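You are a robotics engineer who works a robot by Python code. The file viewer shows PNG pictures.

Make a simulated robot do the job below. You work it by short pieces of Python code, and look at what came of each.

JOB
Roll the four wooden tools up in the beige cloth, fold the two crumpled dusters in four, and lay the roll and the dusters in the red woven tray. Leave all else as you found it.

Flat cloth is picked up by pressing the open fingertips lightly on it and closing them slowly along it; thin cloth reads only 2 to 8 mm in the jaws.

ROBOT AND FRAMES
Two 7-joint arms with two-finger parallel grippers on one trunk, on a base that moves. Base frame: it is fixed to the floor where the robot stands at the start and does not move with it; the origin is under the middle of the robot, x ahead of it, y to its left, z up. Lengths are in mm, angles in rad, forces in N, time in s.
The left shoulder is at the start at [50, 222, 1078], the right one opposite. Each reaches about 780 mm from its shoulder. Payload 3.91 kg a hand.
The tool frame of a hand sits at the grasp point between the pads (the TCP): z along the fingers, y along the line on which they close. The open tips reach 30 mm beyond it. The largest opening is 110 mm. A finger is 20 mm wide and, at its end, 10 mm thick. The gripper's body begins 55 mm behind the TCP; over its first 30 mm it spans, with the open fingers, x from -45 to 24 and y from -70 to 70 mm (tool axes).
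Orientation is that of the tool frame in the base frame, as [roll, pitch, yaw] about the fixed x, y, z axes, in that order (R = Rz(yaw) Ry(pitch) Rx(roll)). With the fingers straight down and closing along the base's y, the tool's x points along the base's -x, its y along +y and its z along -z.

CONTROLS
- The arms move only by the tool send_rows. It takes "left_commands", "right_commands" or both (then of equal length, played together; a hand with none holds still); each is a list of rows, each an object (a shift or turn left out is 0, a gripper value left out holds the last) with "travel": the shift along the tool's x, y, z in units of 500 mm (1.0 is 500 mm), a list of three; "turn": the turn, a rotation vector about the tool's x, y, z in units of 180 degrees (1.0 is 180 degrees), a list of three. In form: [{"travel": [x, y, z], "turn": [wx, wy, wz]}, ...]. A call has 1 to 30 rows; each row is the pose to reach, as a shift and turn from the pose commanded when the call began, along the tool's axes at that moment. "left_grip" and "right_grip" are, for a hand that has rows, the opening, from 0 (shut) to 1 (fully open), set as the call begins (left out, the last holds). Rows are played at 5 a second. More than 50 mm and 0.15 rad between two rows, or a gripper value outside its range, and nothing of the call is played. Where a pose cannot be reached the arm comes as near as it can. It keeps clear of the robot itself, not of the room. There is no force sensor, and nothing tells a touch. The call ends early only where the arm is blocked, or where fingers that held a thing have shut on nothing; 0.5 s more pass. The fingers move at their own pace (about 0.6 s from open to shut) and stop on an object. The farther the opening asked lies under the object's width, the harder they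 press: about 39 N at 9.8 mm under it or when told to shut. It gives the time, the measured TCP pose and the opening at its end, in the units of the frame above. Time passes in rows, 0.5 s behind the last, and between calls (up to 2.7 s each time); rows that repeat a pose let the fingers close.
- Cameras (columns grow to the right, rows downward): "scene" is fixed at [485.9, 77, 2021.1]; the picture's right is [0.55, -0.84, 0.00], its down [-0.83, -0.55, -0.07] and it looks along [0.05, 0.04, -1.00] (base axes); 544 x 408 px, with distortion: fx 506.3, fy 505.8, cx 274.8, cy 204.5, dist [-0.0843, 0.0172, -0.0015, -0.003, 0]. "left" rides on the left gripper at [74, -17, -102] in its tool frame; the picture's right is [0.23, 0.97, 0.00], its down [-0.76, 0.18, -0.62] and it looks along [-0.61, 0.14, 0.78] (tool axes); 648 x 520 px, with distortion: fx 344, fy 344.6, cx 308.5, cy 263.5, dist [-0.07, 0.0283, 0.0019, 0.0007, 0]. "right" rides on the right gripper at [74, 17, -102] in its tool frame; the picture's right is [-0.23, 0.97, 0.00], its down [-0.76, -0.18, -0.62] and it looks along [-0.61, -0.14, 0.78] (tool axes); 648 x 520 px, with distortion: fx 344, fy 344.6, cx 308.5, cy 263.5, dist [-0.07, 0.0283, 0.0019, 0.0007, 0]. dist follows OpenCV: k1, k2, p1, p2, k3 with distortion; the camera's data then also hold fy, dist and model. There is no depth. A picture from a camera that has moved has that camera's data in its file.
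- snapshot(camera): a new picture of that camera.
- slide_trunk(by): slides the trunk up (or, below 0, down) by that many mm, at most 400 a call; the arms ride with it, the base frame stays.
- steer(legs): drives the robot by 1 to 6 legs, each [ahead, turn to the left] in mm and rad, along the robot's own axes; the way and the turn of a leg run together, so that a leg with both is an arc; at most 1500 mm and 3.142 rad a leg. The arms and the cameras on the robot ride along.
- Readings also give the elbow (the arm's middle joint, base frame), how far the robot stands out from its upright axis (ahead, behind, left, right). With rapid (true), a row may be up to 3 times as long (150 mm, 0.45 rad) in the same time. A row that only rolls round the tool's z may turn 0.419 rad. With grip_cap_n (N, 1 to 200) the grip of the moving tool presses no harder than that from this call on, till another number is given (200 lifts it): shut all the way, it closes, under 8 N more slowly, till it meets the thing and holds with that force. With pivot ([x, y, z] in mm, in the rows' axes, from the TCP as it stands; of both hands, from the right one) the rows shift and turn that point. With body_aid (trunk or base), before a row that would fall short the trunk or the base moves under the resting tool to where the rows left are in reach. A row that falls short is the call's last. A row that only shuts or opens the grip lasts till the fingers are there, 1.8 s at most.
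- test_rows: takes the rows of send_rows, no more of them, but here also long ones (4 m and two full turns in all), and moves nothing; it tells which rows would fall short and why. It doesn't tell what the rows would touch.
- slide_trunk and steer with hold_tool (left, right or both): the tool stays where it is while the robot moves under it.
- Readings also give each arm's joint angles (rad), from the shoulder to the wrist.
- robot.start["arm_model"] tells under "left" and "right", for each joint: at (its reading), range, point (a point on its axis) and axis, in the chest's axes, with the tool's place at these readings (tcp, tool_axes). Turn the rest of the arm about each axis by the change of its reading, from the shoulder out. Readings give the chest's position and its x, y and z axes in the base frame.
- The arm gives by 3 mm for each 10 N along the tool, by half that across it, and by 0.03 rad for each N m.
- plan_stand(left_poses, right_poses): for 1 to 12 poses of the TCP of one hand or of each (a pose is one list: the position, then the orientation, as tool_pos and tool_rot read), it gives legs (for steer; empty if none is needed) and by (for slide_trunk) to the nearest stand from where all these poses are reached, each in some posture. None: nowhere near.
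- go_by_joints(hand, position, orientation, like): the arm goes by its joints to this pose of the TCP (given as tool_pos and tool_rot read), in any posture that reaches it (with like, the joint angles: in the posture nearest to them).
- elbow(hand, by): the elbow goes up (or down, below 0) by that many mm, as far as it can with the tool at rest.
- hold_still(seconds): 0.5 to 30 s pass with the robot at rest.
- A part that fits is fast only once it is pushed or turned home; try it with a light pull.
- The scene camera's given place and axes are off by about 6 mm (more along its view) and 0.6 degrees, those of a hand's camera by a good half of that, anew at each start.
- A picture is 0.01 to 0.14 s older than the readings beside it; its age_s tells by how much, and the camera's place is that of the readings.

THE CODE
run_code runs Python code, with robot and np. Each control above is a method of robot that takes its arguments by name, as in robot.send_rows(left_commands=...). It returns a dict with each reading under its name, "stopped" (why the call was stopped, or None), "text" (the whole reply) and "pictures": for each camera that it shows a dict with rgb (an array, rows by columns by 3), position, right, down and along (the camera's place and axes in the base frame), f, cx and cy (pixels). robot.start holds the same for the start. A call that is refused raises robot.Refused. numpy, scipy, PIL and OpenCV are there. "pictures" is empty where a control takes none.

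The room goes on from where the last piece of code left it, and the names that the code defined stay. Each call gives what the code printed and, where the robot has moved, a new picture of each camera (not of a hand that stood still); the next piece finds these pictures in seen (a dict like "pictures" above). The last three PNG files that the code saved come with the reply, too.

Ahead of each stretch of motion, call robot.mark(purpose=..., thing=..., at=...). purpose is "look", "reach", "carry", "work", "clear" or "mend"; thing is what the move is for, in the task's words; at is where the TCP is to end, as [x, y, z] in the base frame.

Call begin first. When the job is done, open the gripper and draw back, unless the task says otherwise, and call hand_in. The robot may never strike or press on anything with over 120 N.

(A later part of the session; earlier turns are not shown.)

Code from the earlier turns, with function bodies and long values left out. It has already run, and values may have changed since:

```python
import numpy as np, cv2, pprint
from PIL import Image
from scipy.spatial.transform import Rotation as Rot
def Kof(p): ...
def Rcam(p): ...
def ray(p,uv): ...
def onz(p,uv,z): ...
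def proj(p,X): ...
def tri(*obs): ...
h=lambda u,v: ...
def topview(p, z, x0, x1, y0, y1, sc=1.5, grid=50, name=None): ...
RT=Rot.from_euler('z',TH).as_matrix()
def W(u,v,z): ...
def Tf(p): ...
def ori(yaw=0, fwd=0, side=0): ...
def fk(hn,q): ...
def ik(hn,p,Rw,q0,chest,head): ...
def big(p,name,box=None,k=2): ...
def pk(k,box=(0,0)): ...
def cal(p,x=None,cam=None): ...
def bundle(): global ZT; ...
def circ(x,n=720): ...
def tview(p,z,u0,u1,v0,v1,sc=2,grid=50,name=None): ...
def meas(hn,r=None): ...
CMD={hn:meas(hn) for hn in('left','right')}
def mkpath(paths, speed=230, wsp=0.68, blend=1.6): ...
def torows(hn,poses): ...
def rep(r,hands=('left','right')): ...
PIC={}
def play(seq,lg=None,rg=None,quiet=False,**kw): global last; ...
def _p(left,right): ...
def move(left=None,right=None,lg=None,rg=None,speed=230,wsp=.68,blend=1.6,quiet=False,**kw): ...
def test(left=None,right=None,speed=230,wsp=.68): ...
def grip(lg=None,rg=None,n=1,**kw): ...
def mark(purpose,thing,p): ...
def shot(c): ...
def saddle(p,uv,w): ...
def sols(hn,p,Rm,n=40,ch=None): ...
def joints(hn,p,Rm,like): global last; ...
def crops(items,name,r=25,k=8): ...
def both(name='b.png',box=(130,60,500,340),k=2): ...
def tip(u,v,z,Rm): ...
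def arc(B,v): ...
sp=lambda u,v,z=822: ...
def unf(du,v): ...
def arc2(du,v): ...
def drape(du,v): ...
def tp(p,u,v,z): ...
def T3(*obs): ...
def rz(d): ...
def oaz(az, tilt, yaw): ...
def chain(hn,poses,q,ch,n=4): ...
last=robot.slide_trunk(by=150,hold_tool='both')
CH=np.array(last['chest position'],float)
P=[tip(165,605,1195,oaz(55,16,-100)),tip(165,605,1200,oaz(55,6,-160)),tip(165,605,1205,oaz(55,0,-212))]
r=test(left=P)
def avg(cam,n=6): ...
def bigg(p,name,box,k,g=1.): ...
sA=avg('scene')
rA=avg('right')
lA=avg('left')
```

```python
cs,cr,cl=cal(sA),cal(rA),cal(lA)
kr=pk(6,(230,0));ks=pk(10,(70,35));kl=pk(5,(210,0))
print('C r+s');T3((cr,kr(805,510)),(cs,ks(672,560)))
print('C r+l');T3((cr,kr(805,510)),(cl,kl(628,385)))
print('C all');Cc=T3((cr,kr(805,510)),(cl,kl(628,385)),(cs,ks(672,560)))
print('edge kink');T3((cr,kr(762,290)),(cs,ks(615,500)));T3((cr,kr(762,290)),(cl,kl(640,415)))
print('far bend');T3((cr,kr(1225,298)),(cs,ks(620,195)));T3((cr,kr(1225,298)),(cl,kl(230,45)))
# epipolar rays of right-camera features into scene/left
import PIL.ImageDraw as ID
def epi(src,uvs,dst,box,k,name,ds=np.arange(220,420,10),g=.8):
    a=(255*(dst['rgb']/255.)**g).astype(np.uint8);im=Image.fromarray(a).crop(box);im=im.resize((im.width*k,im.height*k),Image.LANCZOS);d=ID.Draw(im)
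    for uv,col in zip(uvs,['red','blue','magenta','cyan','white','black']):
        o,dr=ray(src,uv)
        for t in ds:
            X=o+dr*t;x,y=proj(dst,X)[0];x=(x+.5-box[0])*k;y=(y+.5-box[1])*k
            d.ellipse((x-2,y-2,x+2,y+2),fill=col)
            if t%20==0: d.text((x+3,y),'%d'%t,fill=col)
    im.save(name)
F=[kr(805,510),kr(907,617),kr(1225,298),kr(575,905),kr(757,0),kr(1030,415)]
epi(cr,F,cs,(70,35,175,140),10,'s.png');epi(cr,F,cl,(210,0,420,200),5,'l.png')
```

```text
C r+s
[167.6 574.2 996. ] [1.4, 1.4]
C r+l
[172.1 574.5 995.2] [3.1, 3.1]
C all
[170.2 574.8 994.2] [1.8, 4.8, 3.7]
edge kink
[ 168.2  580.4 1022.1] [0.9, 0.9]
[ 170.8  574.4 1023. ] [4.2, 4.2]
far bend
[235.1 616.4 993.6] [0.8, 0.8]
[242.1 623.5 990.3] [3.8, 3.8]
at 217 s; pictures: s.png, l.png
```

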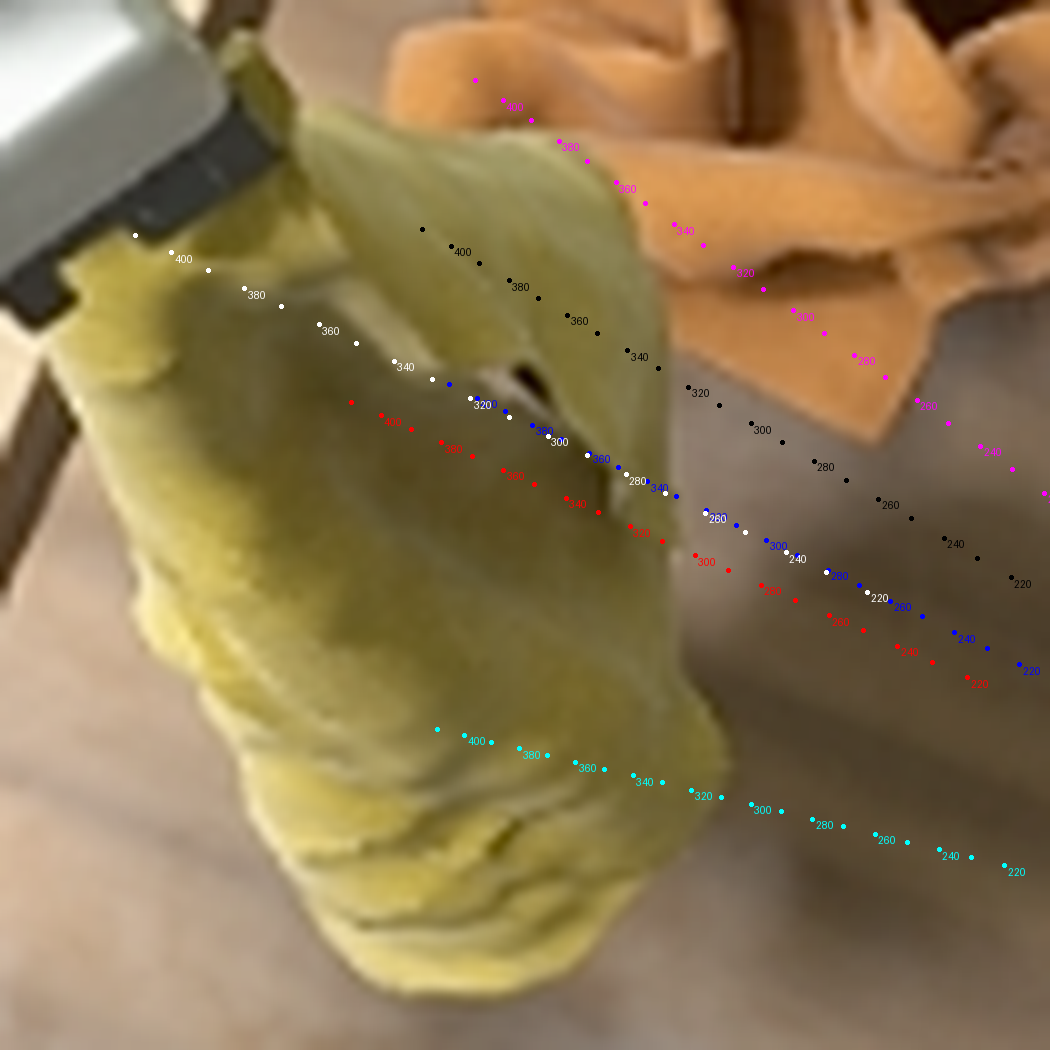

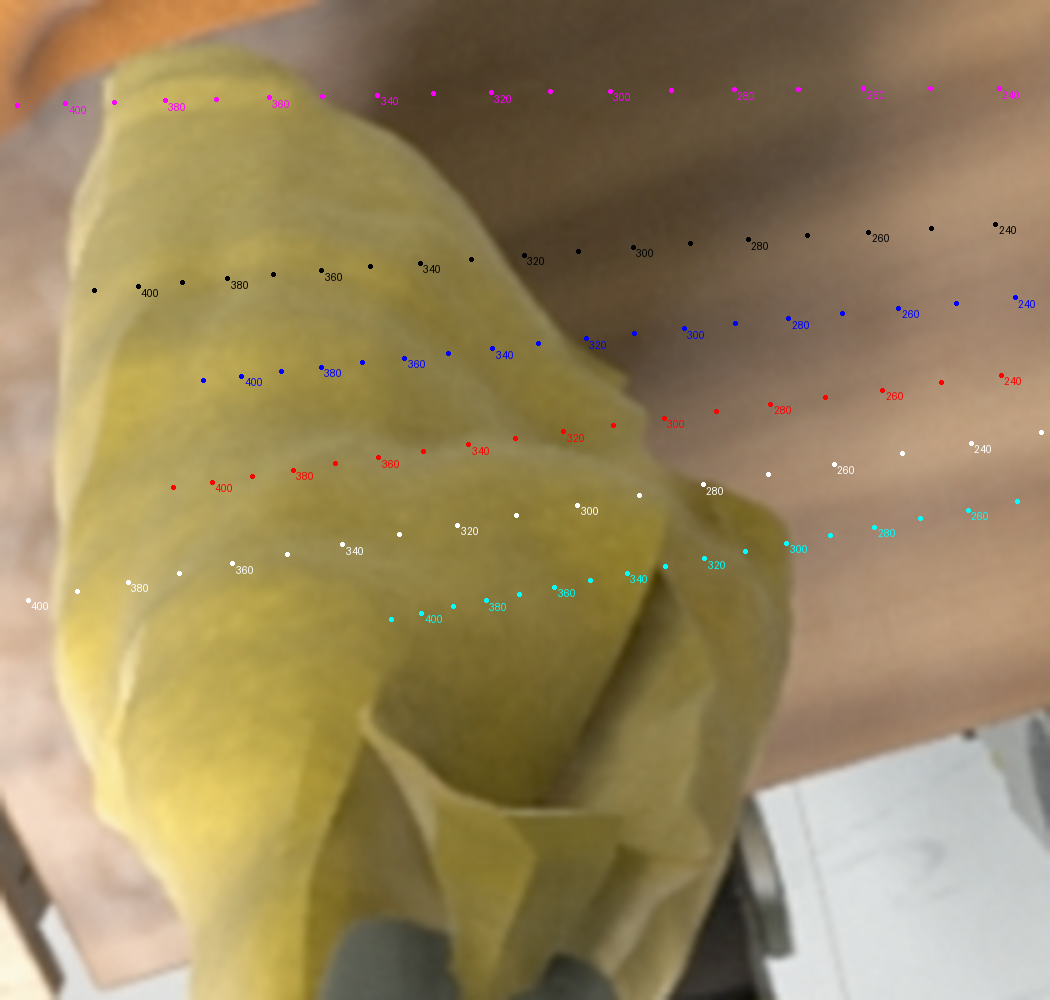

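```python
def ohz(az,el=0):
    # fingers point to azimuth az, el degrees below horizontal; camera on top, closing level
    z=np.array([np.cos(np.radians(az))*np.cos(np.radians(el)),np.sin(np.radians(az))*np.cos(np.radians(el)),-np.sin(np.radians(el))])
    y=np.array([np.sin(np.radians(az)),-np.cos(np.radians(az)),0]);x=np.cross(y,z)
    return RT@np.c_[x,y,z]
Rg=ohz(55,3);print(Rg.T@RT@np.array([0,0,1.]),np.degrees(Rot.from_matrix(CMD['right'][1].T@Rg).magnitude()))
d=np.array([np.cos(np.radians(55)),np.sin(np.radians(55)),0]);rr=np.array([d[1],-d[0],0])
Ce=np.array([169,576,1010.])
P=[tip(*(Ce+16*rr-35*d),Rg)]
print(chain('right',P,np.array(last['right_joint angles']),CH,8))
r=test(right=P)
if 'every row is in reach' in r['text']:
    mark('reach','yellow duster',P[-1][0])
    move(right=P,rg=45,speed=170)
    sB=avg('scene',4);rB=avg('right',4);lB=avg('left',4)
    bigg(rB,'r.png',(160,0,520,300),4,.6)
    bigg(sB,'s.png',(70,35,190,155),8,.8)
    bigg(lB,'l.png',(210,0,470,200),5,.9)
```

```text
[ 1.   0.  -0.1] 35.92836248087701
(np.float64(0.0), [0.56, 0.67, -1.23, 2.08, -0.5, -0.3, -1.9], array([ -69.1,   89.4, 1023.5]), array([  36. ,  358.2, 1021.5]))
7 rows: every row is in reach
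t 218.8 stopped None chest z 1227.8
  right [ 145.   513.1 1012.5] err [ 0.2 -0.5  0.9] rot err 0.2 open 44.5 q [0.538, 0.667, -1.204, 2.08, -0.468, -0.295, -1.943] elbow [ -73.2   90.5 1021. ]
at 219 s; pictures: scene, right, r.png, s.png, l.png
```

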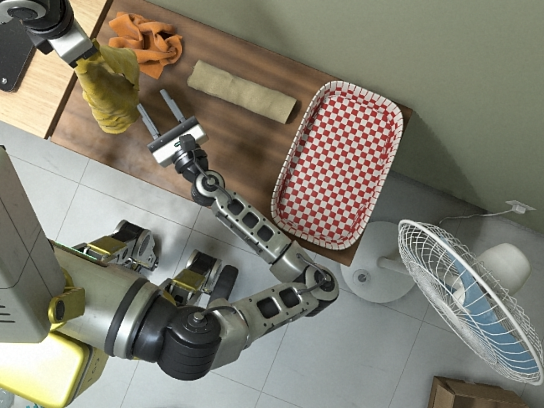

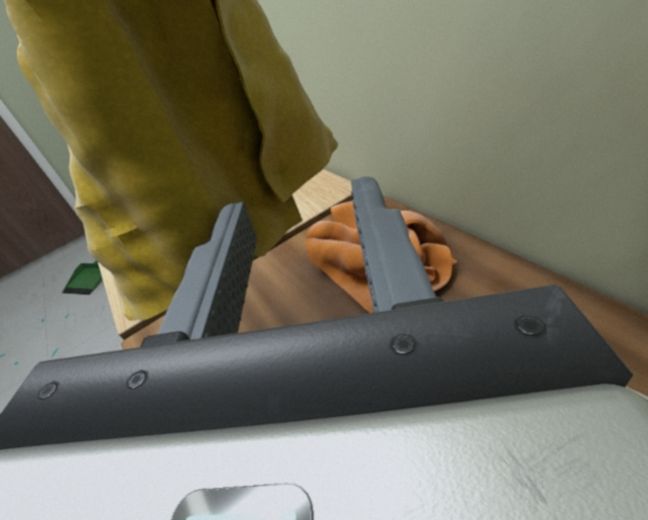

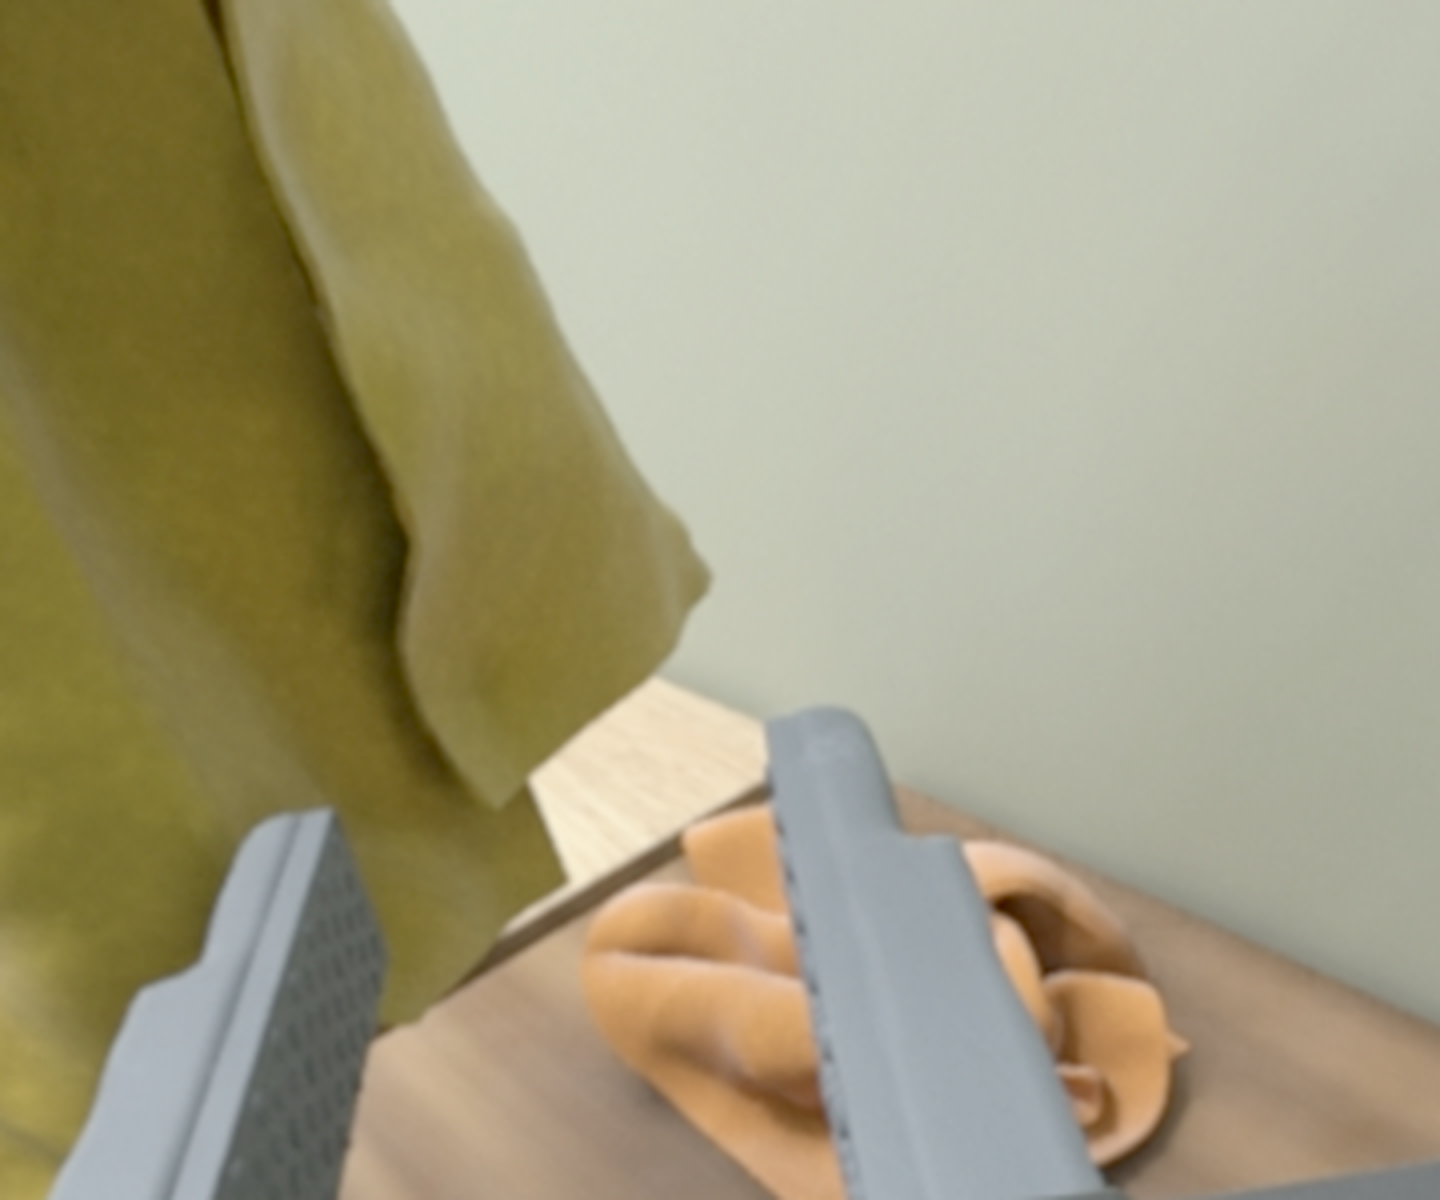

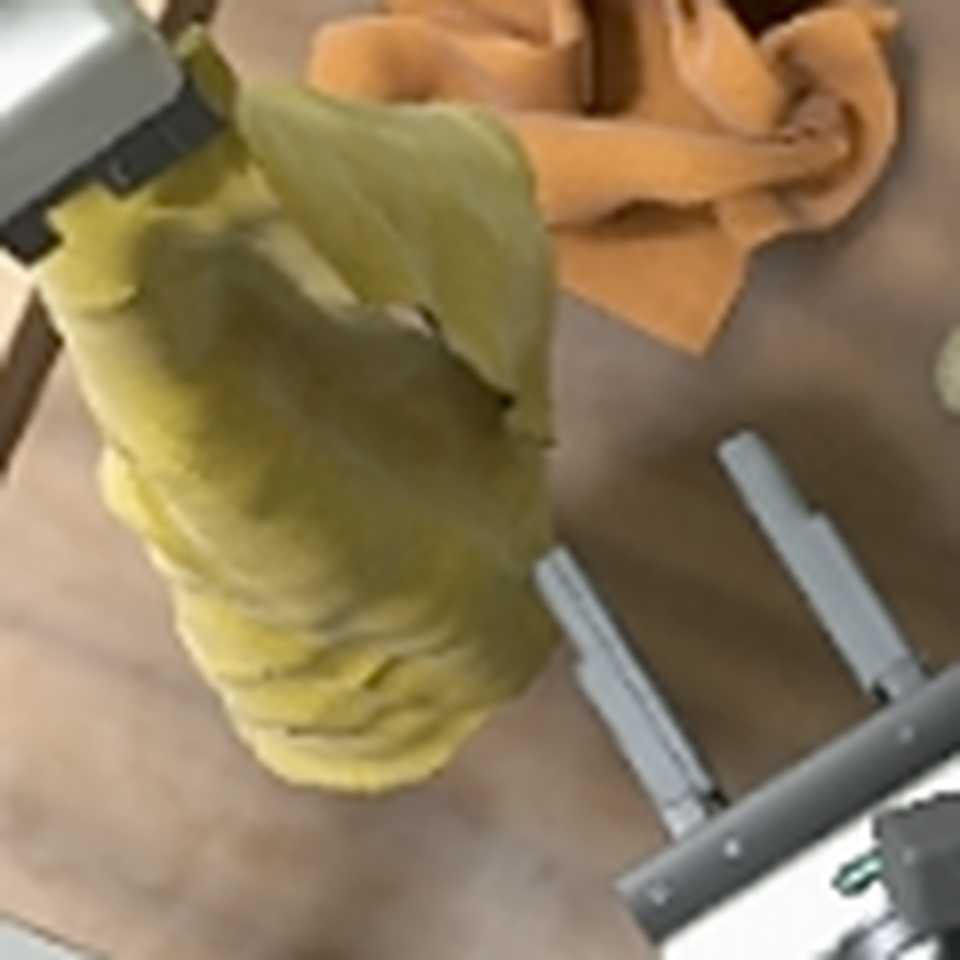

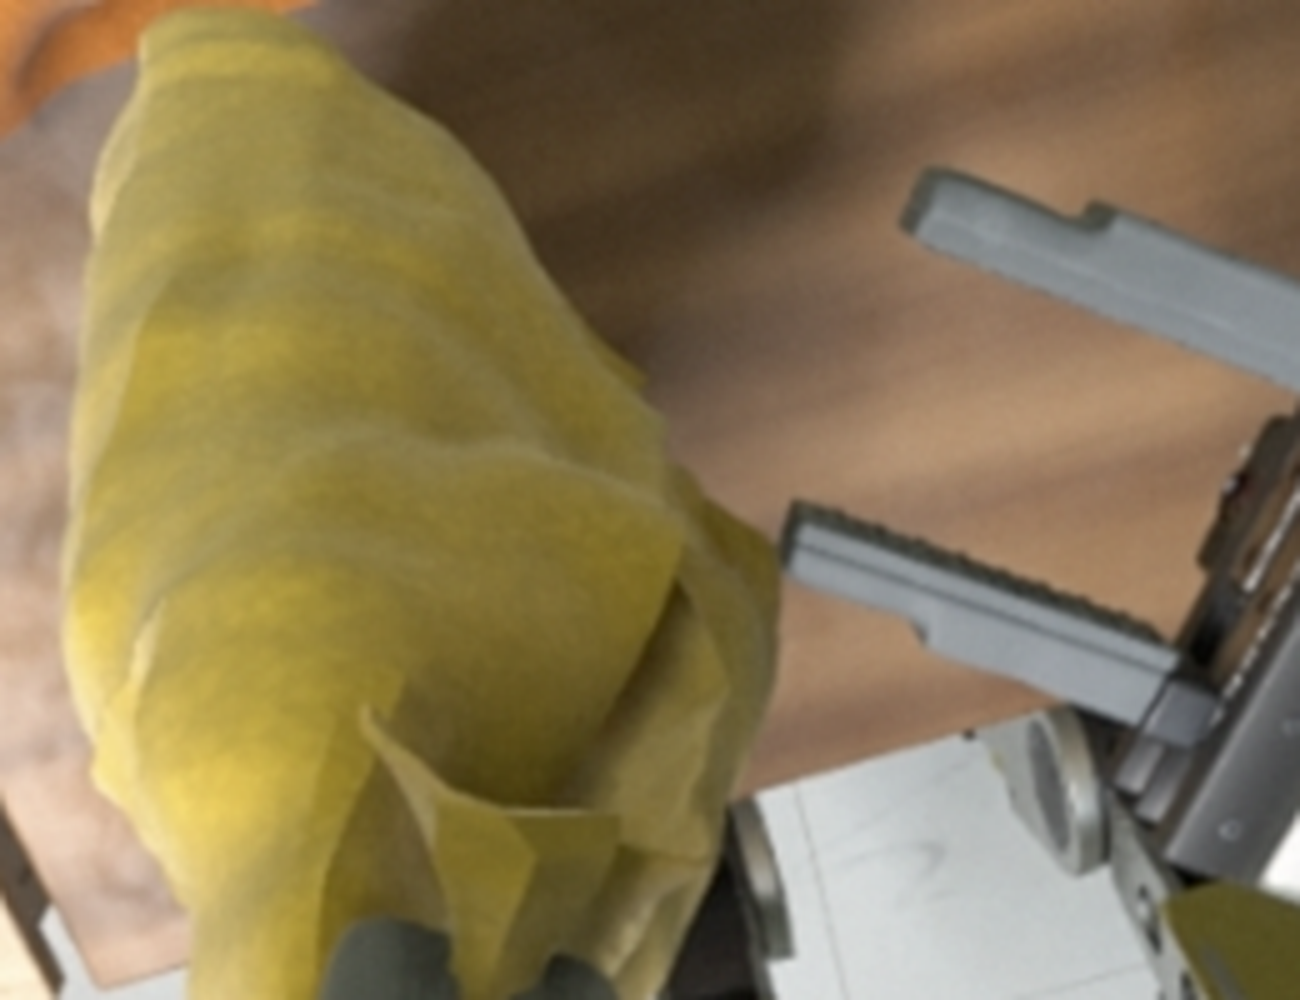

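```python
cs,cr,cl=cal(sB),cal(rB),cal(lB)
kr=pk(4,(160,0));ks=pk(8,(70,35));kl=pk(5,(210,0))
def tool(X,hn='right'):
    p,Rm=meas(hn);return ((W(*X)-p)@Rm-[0,0,30]).round(1)
for nm,o in dict(C_rs=[(cr,kr(497,808)),(cs,ks(552,445))],C_rl=[(cr,kr(497,808)),(cl,kl(645,385))],kink=[(cr,kr(398,640)),(cs,ks(508,428))],kinkl=[(cr,kr(398,640)),(cl,kl(665,425))],far=[(cr,kr(712,578)),(cs,ks(520,135))],
   lf=[(cr,kr(330,808)),(cs,ks(563,548))],lfl=[(cr,kr(330,808)),(cl,kl(800,520))]).items():
    print(nm,end=' ');X=T3(*o);print('   tool',tool(X))
```

```text
C_rs [168.5 569.3 999.5] [0.8, 0.8]
   tool [-10.  -13.2  30.1]
C_rl [172.7 571.9 996.8] [2.0, 2.0]
   tool [-12.4 -11.3  34.7]
kink [ 164.1  572.4 1024.8] [0.7, 0.7]
   tool [ 15.3 -18.5  28.8]
kinkl [ 168.8  571.7 1023.6] [3.9, 3.9]
   tool [ 14.3 -14.3  30.9]
far [242.  614.3 991. ] [0.5, 0.5]
   tool [-14.5  20.9 109.5]
lf [ 141.4  548.1 1022.3] [0.7, 0.7]
   tool [ 11.2 -23.1  -4.1]
lfl [ 146.3  552.4 1018.7] [2.9, 2.9]
   tool [  7.9 -21.6   2.5]
at 219 s; pictures: none, as the robot has not moved
```

```python
p,Rm=CMD['right'];P=(p+Rm@np.array([3,-3,56.]),Rm)
mark('reach','yellow duster',P[0])
move(right=[P],speed=70)
sB=avg('scene',4);rB=avg('right',4);lB=avg('left',4)
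bigg(rB,'r.png',(160,0,520,300),4,.6)
bigg(sB,'s.png',(60,25,180,145),8,.8)
bigg(lB,'l.png',(190,0,450,200),5,.9)
```

```text
t 220.2 stopped None chest z 1227.8
  right [ 174.5  561.1 1012. ] err [-0.  -0.1  0.4] rot err 0.1 open 44.5 q [0.651, 0.494, -1.265, 1.916, -0.426, -0.325, -1.953] elbow [ -35.1  135.1 1016. ]
at 220 s; pictures: scene, right, r.png, s.png, l.png
```

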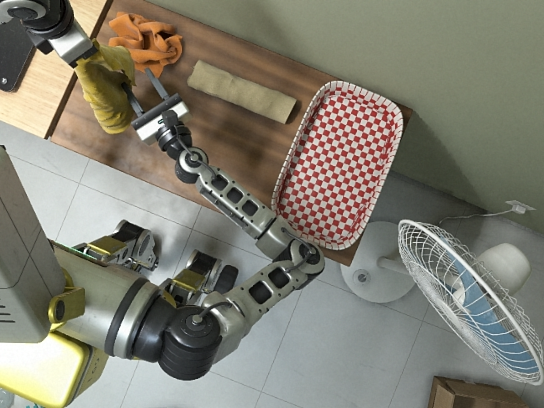

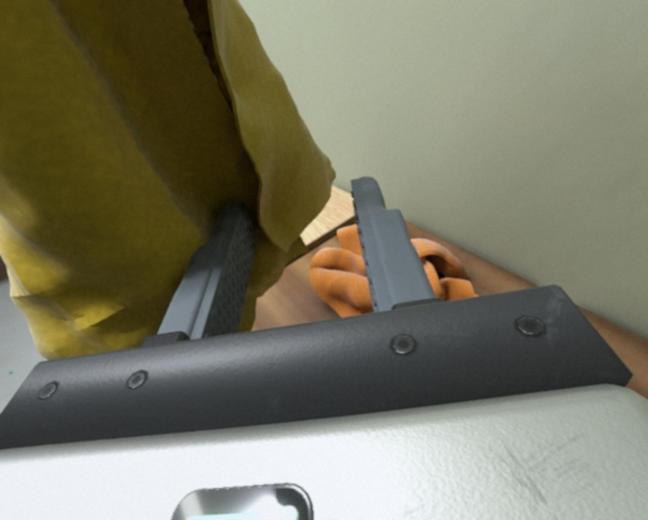

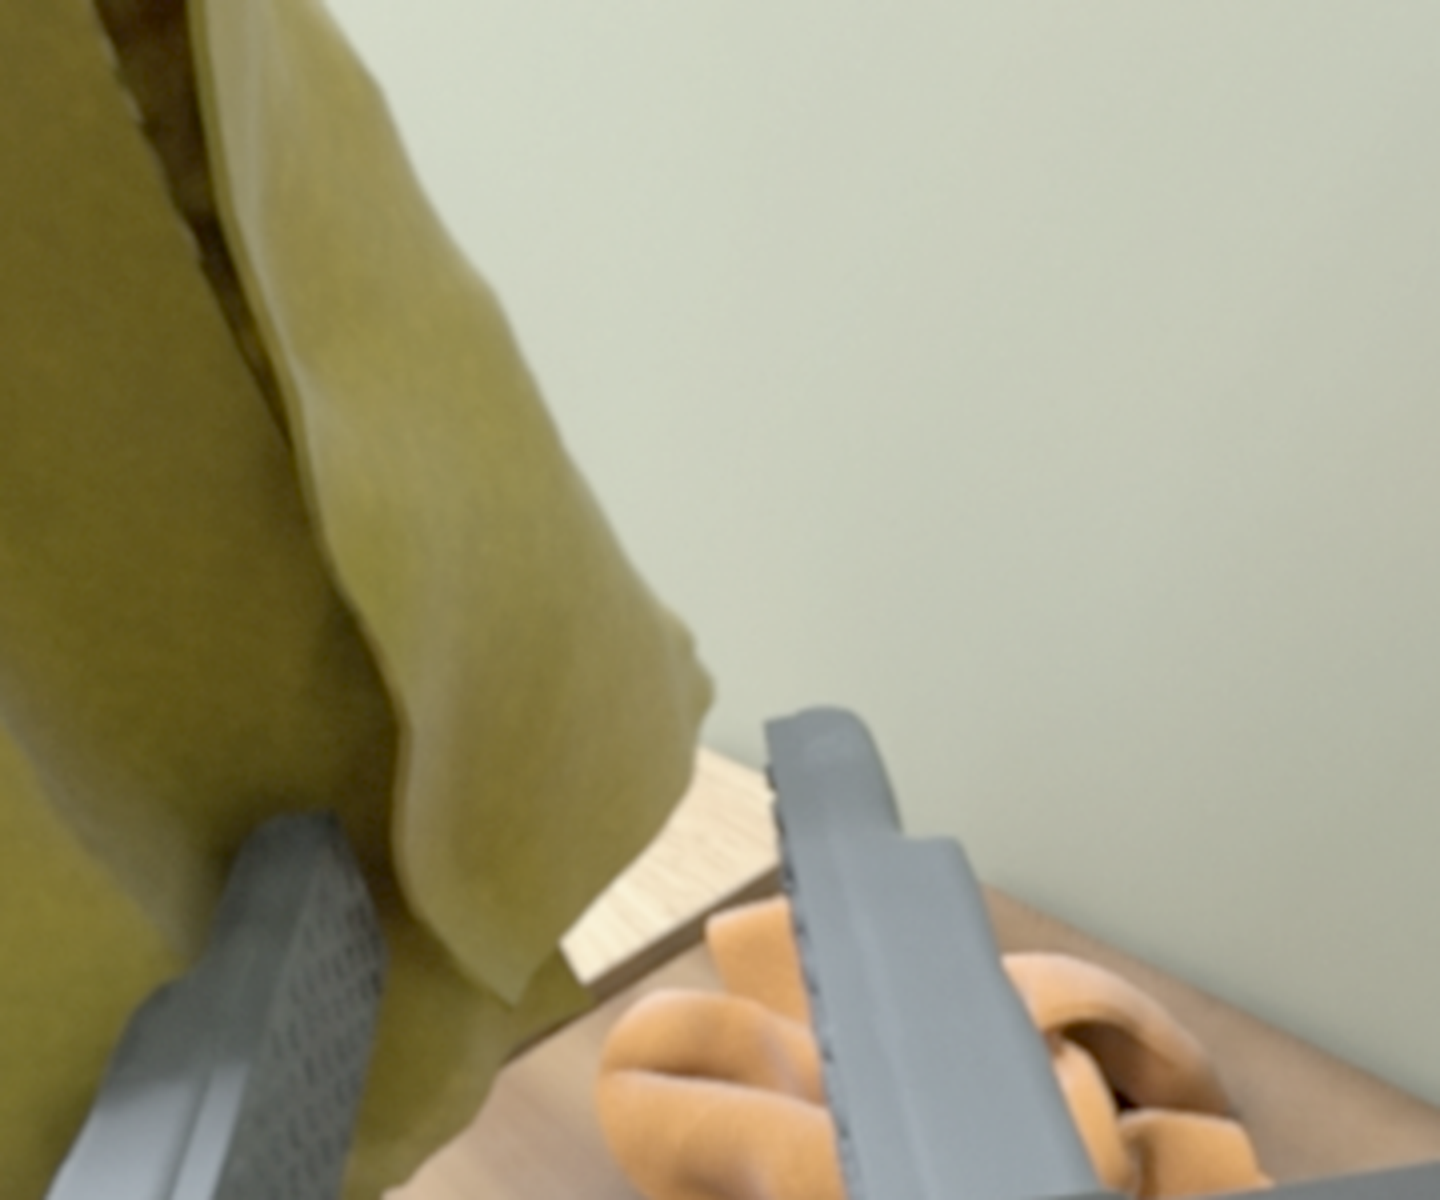

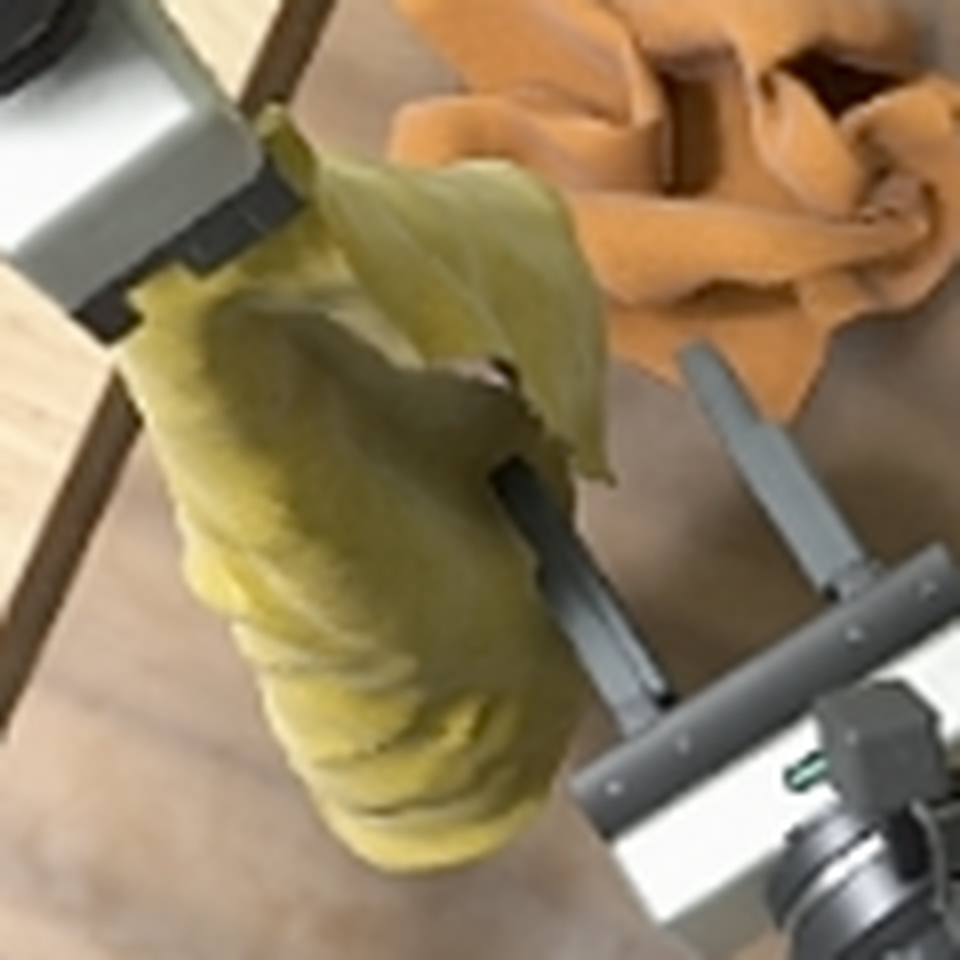

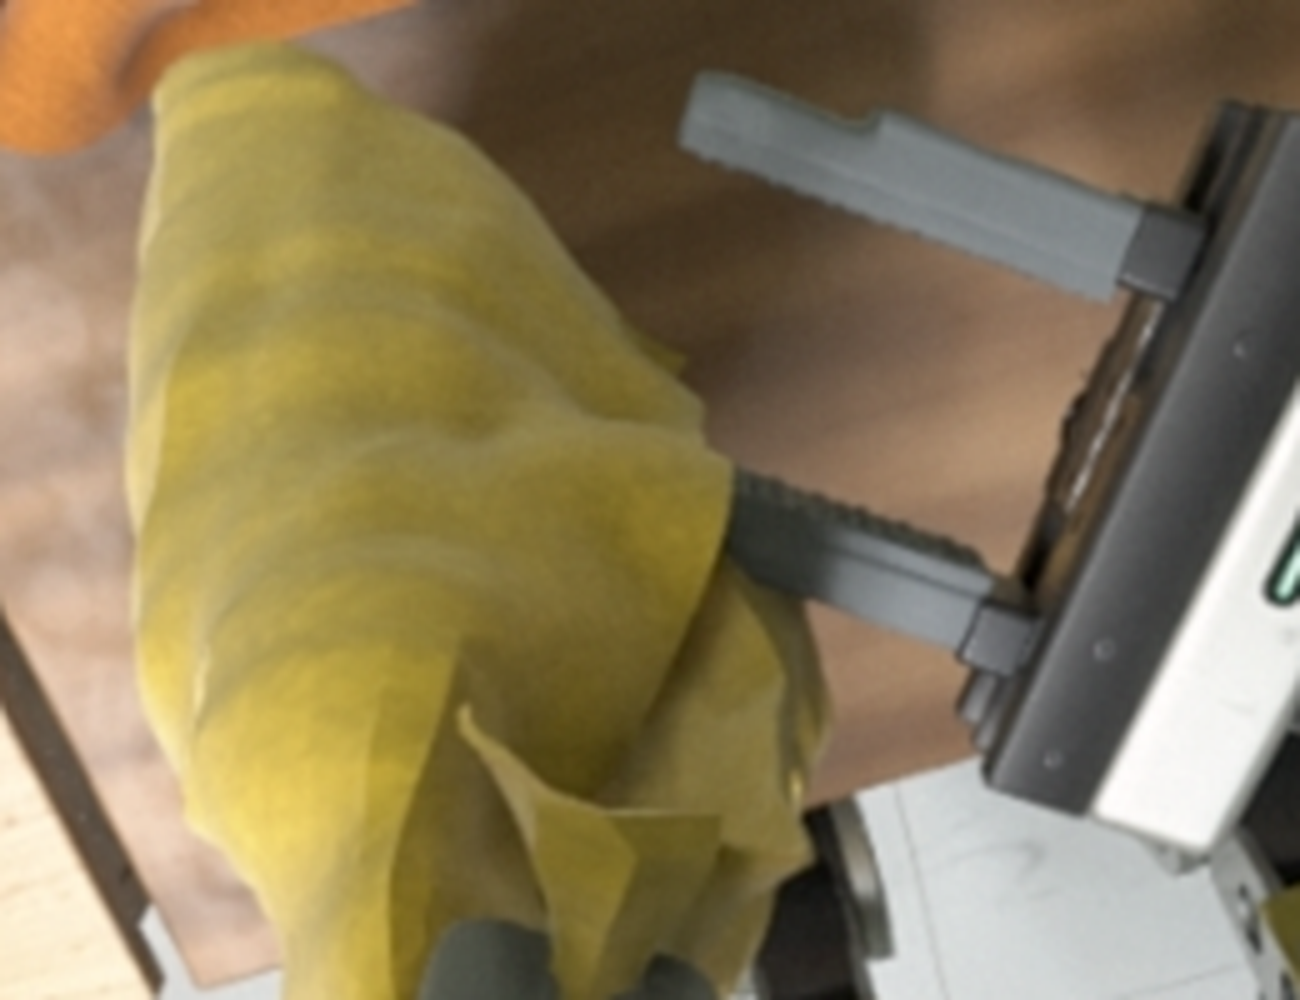

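```python
cs,cr,cl=cal(sB),cal(rB),cal(lB)
kr=pk(4,(160,0));ks=pk(8,(60,25));kl=pk(5,(190,0))
for nm,o in dict(C_rs=[(cr,kr(515,1005)),(cs,ks(613,483))],C_rl=[(cr,kr(515,1005)),(cl,kl(688,360))],kink=[(cr,kr(395,860)),(cs,ks(572,472))],kinkl=[(cr,kr(395,860)),(cl,kl(705,408))],
   lf=[(cr,kr(332,812)),(cs,ks(520,458))]).items():
    print(nm,end=' ');X=T3(*o);print('   tool',tool(X))
```

```text
C_rs [ 176.3  578.  1001.1] [0.5, 0.5]
   tool [-10.1  -8.2 -14.7]
C_rl [180.  580.6 997.8] [2.1, 2.1]
   tool [-13.2  -6.7 -10.3]
kink [ 171.2  581.5 1021.3] [0.1, 0.1]
   tool [ 10.1 -14.4 -15.8]
kinkl [ 174.4  580.3 1020.7] [3.4, 3.4]
   tool [  9.4 -11.1 -14.9]
lf [ 170.2  594.9 1021.9] [0.8, 0.8]
   tool [ 11.2 -22.9  -5.4]
at 220 s; pictures: none, as the robot has not moved
```

```python
p,Rm=CMD['right'];P=(p+Rm@np.array([2,0,10.]),Rm)
move(right=[P],speed=70,quiet=True,blend=1.)
grip(rg=0,grip_cap_n=25)
sB=avg('scene',3);rB=avg('right',3)
bigg(rB,'r.png',(160,0,520,300),4,.6)
bigg(sB,'s.png',(60,25,180,145),8,.8)
```

```text
t 223.5 stopped None chest z 1227.8
  right [ 179.7  569.9 1013.9] err [-0.7  0.4  0.8] rot err 0.1 open 1.9 q [0.675, 0.466, -1.278, 1.888, -0.415, -0.333, -1.953] elbow [ -28.5  143.  1017. ]
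at 224 s; pictures: scene, right, r.png, s.png
```

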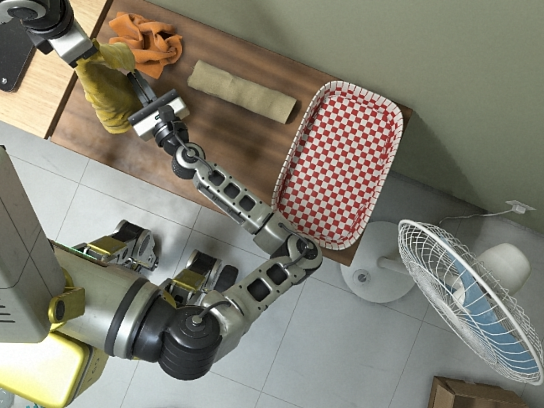

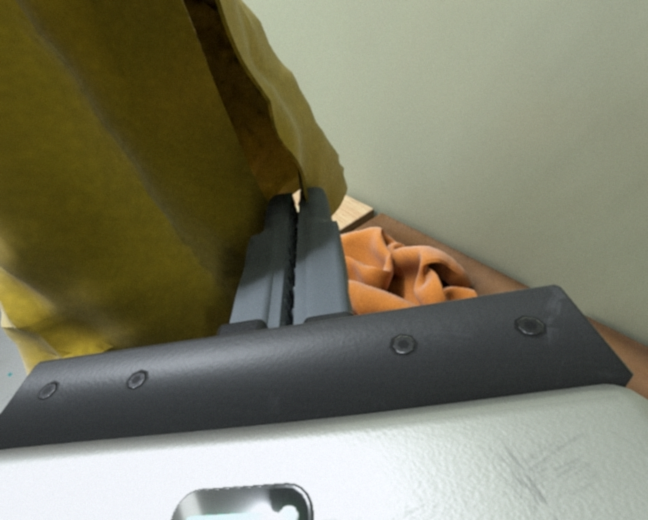

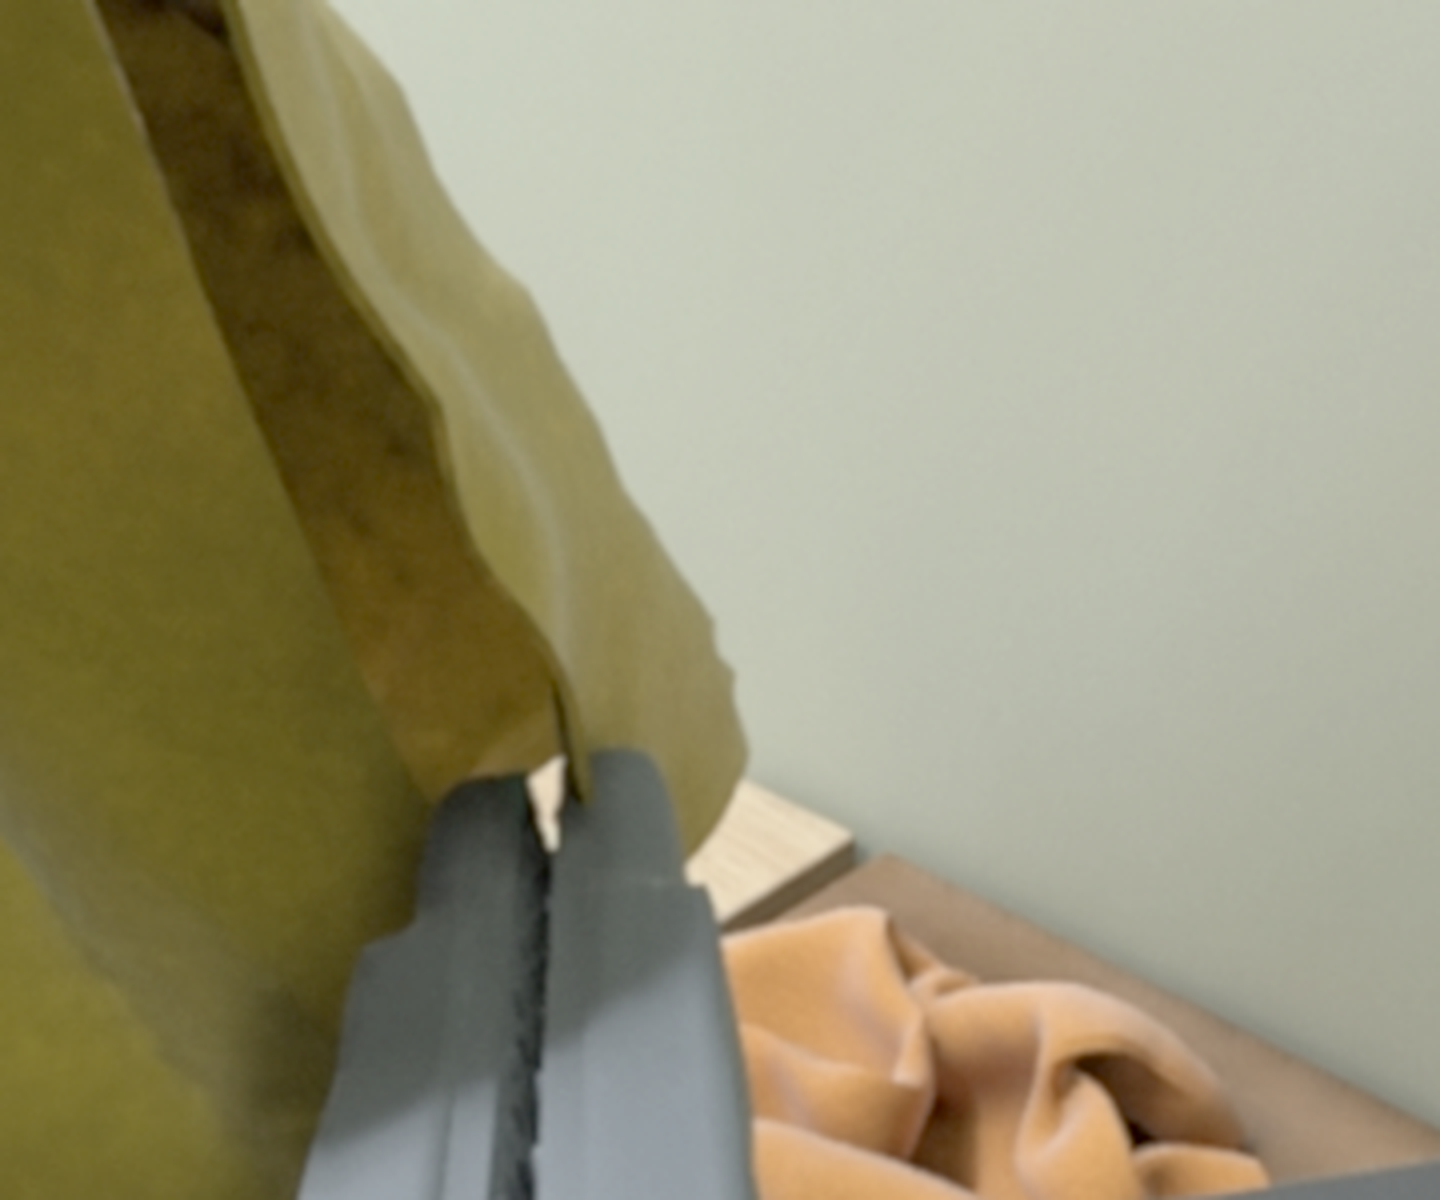

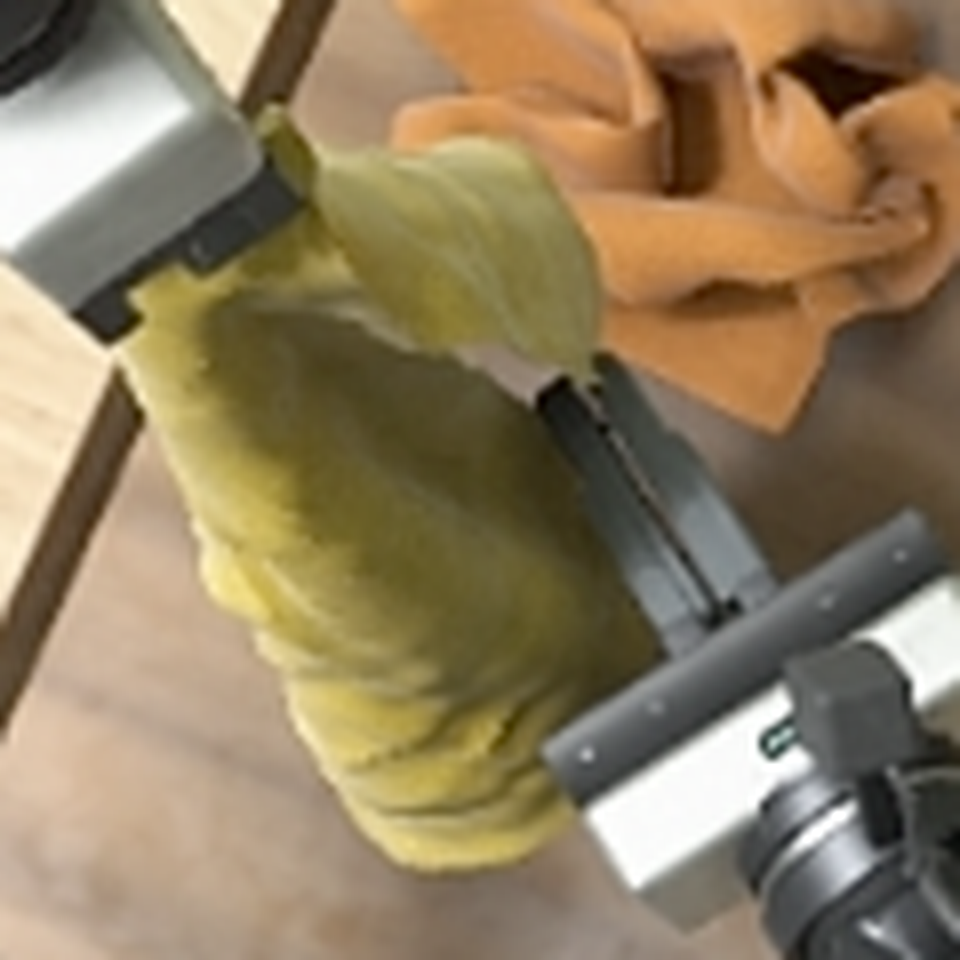

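```python
sB=avg('scene',8);rB=avg('right',8);lB=avg('left',8)
bigg(rB,'r.png',(250,150,360,330),7,.45)
bigg(sB,'s.png',(115,55,165,115),16,.7)
bigg(lB,'l.png',(260,0,420,130),7,.8)
```

```text
at 224 s; pictures: r.png, s.png, l.png
```

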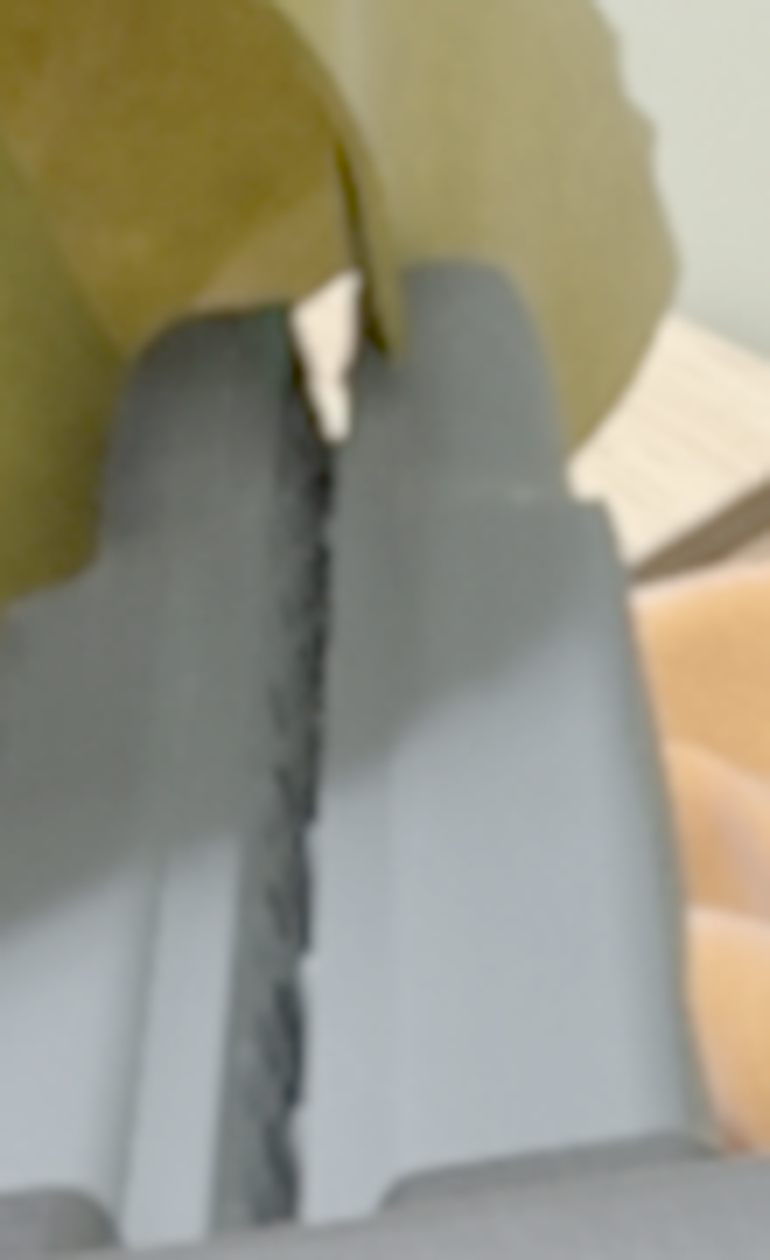

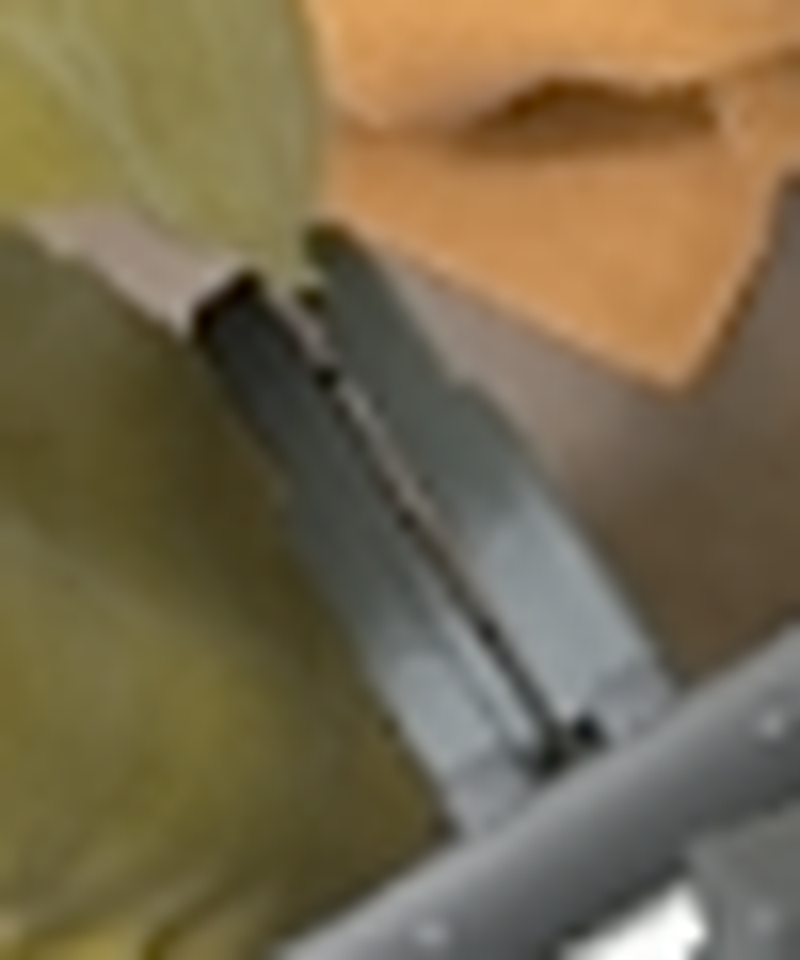

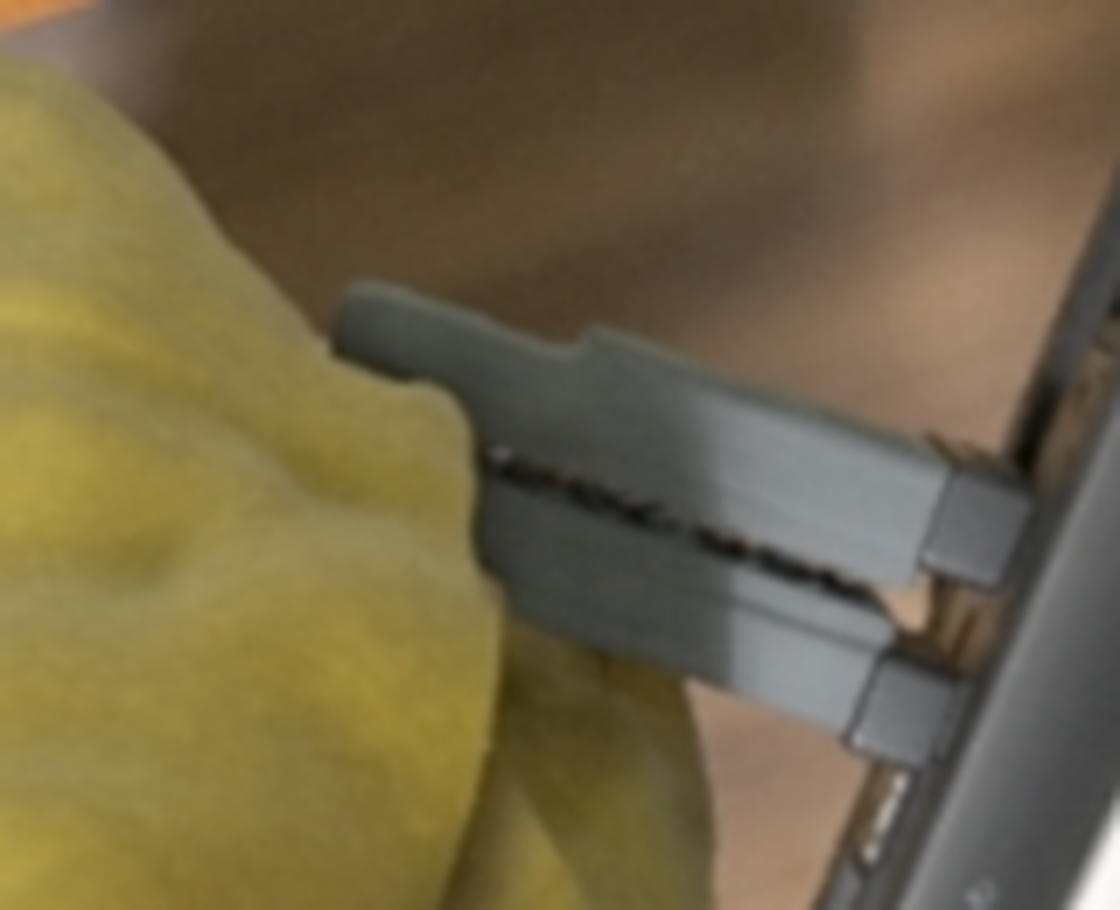

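```python
tp0=Tf(CMD['right'][0]+30*CMD['right'][1][:,2]);print(tp0)
P=tip(185,535,1030,ohz(58,22))
mark('work','yellow duster',P[0])
move(right=[P],speed=140)
sB=avg('scene',4);rB=avg('right',4);lB=avg('left',4)
bigg(rB,'r.png',(160,0,520,300),4,.6)
bigg(sB,'s.png',(60,25,190,155),8,.8)
bigg(lB,'l.png',(190,0,520,200),4,.9)
```

```text
[ 197.5  594.1 1011.5]
t 225.5 stopped None chest z 1227.8
  right [ 170.   511.9 1041.6] err [-0.2  0.5  0.4] rot err 0.3 open 1.9 q [1.272, 0.707, -1.672, 2.122, 0.239, -0.487, -2.049] elbow [  23.9   82.  1155. ]
at 226 s; pictures: scene, right, r.png, s.png, l.png
```

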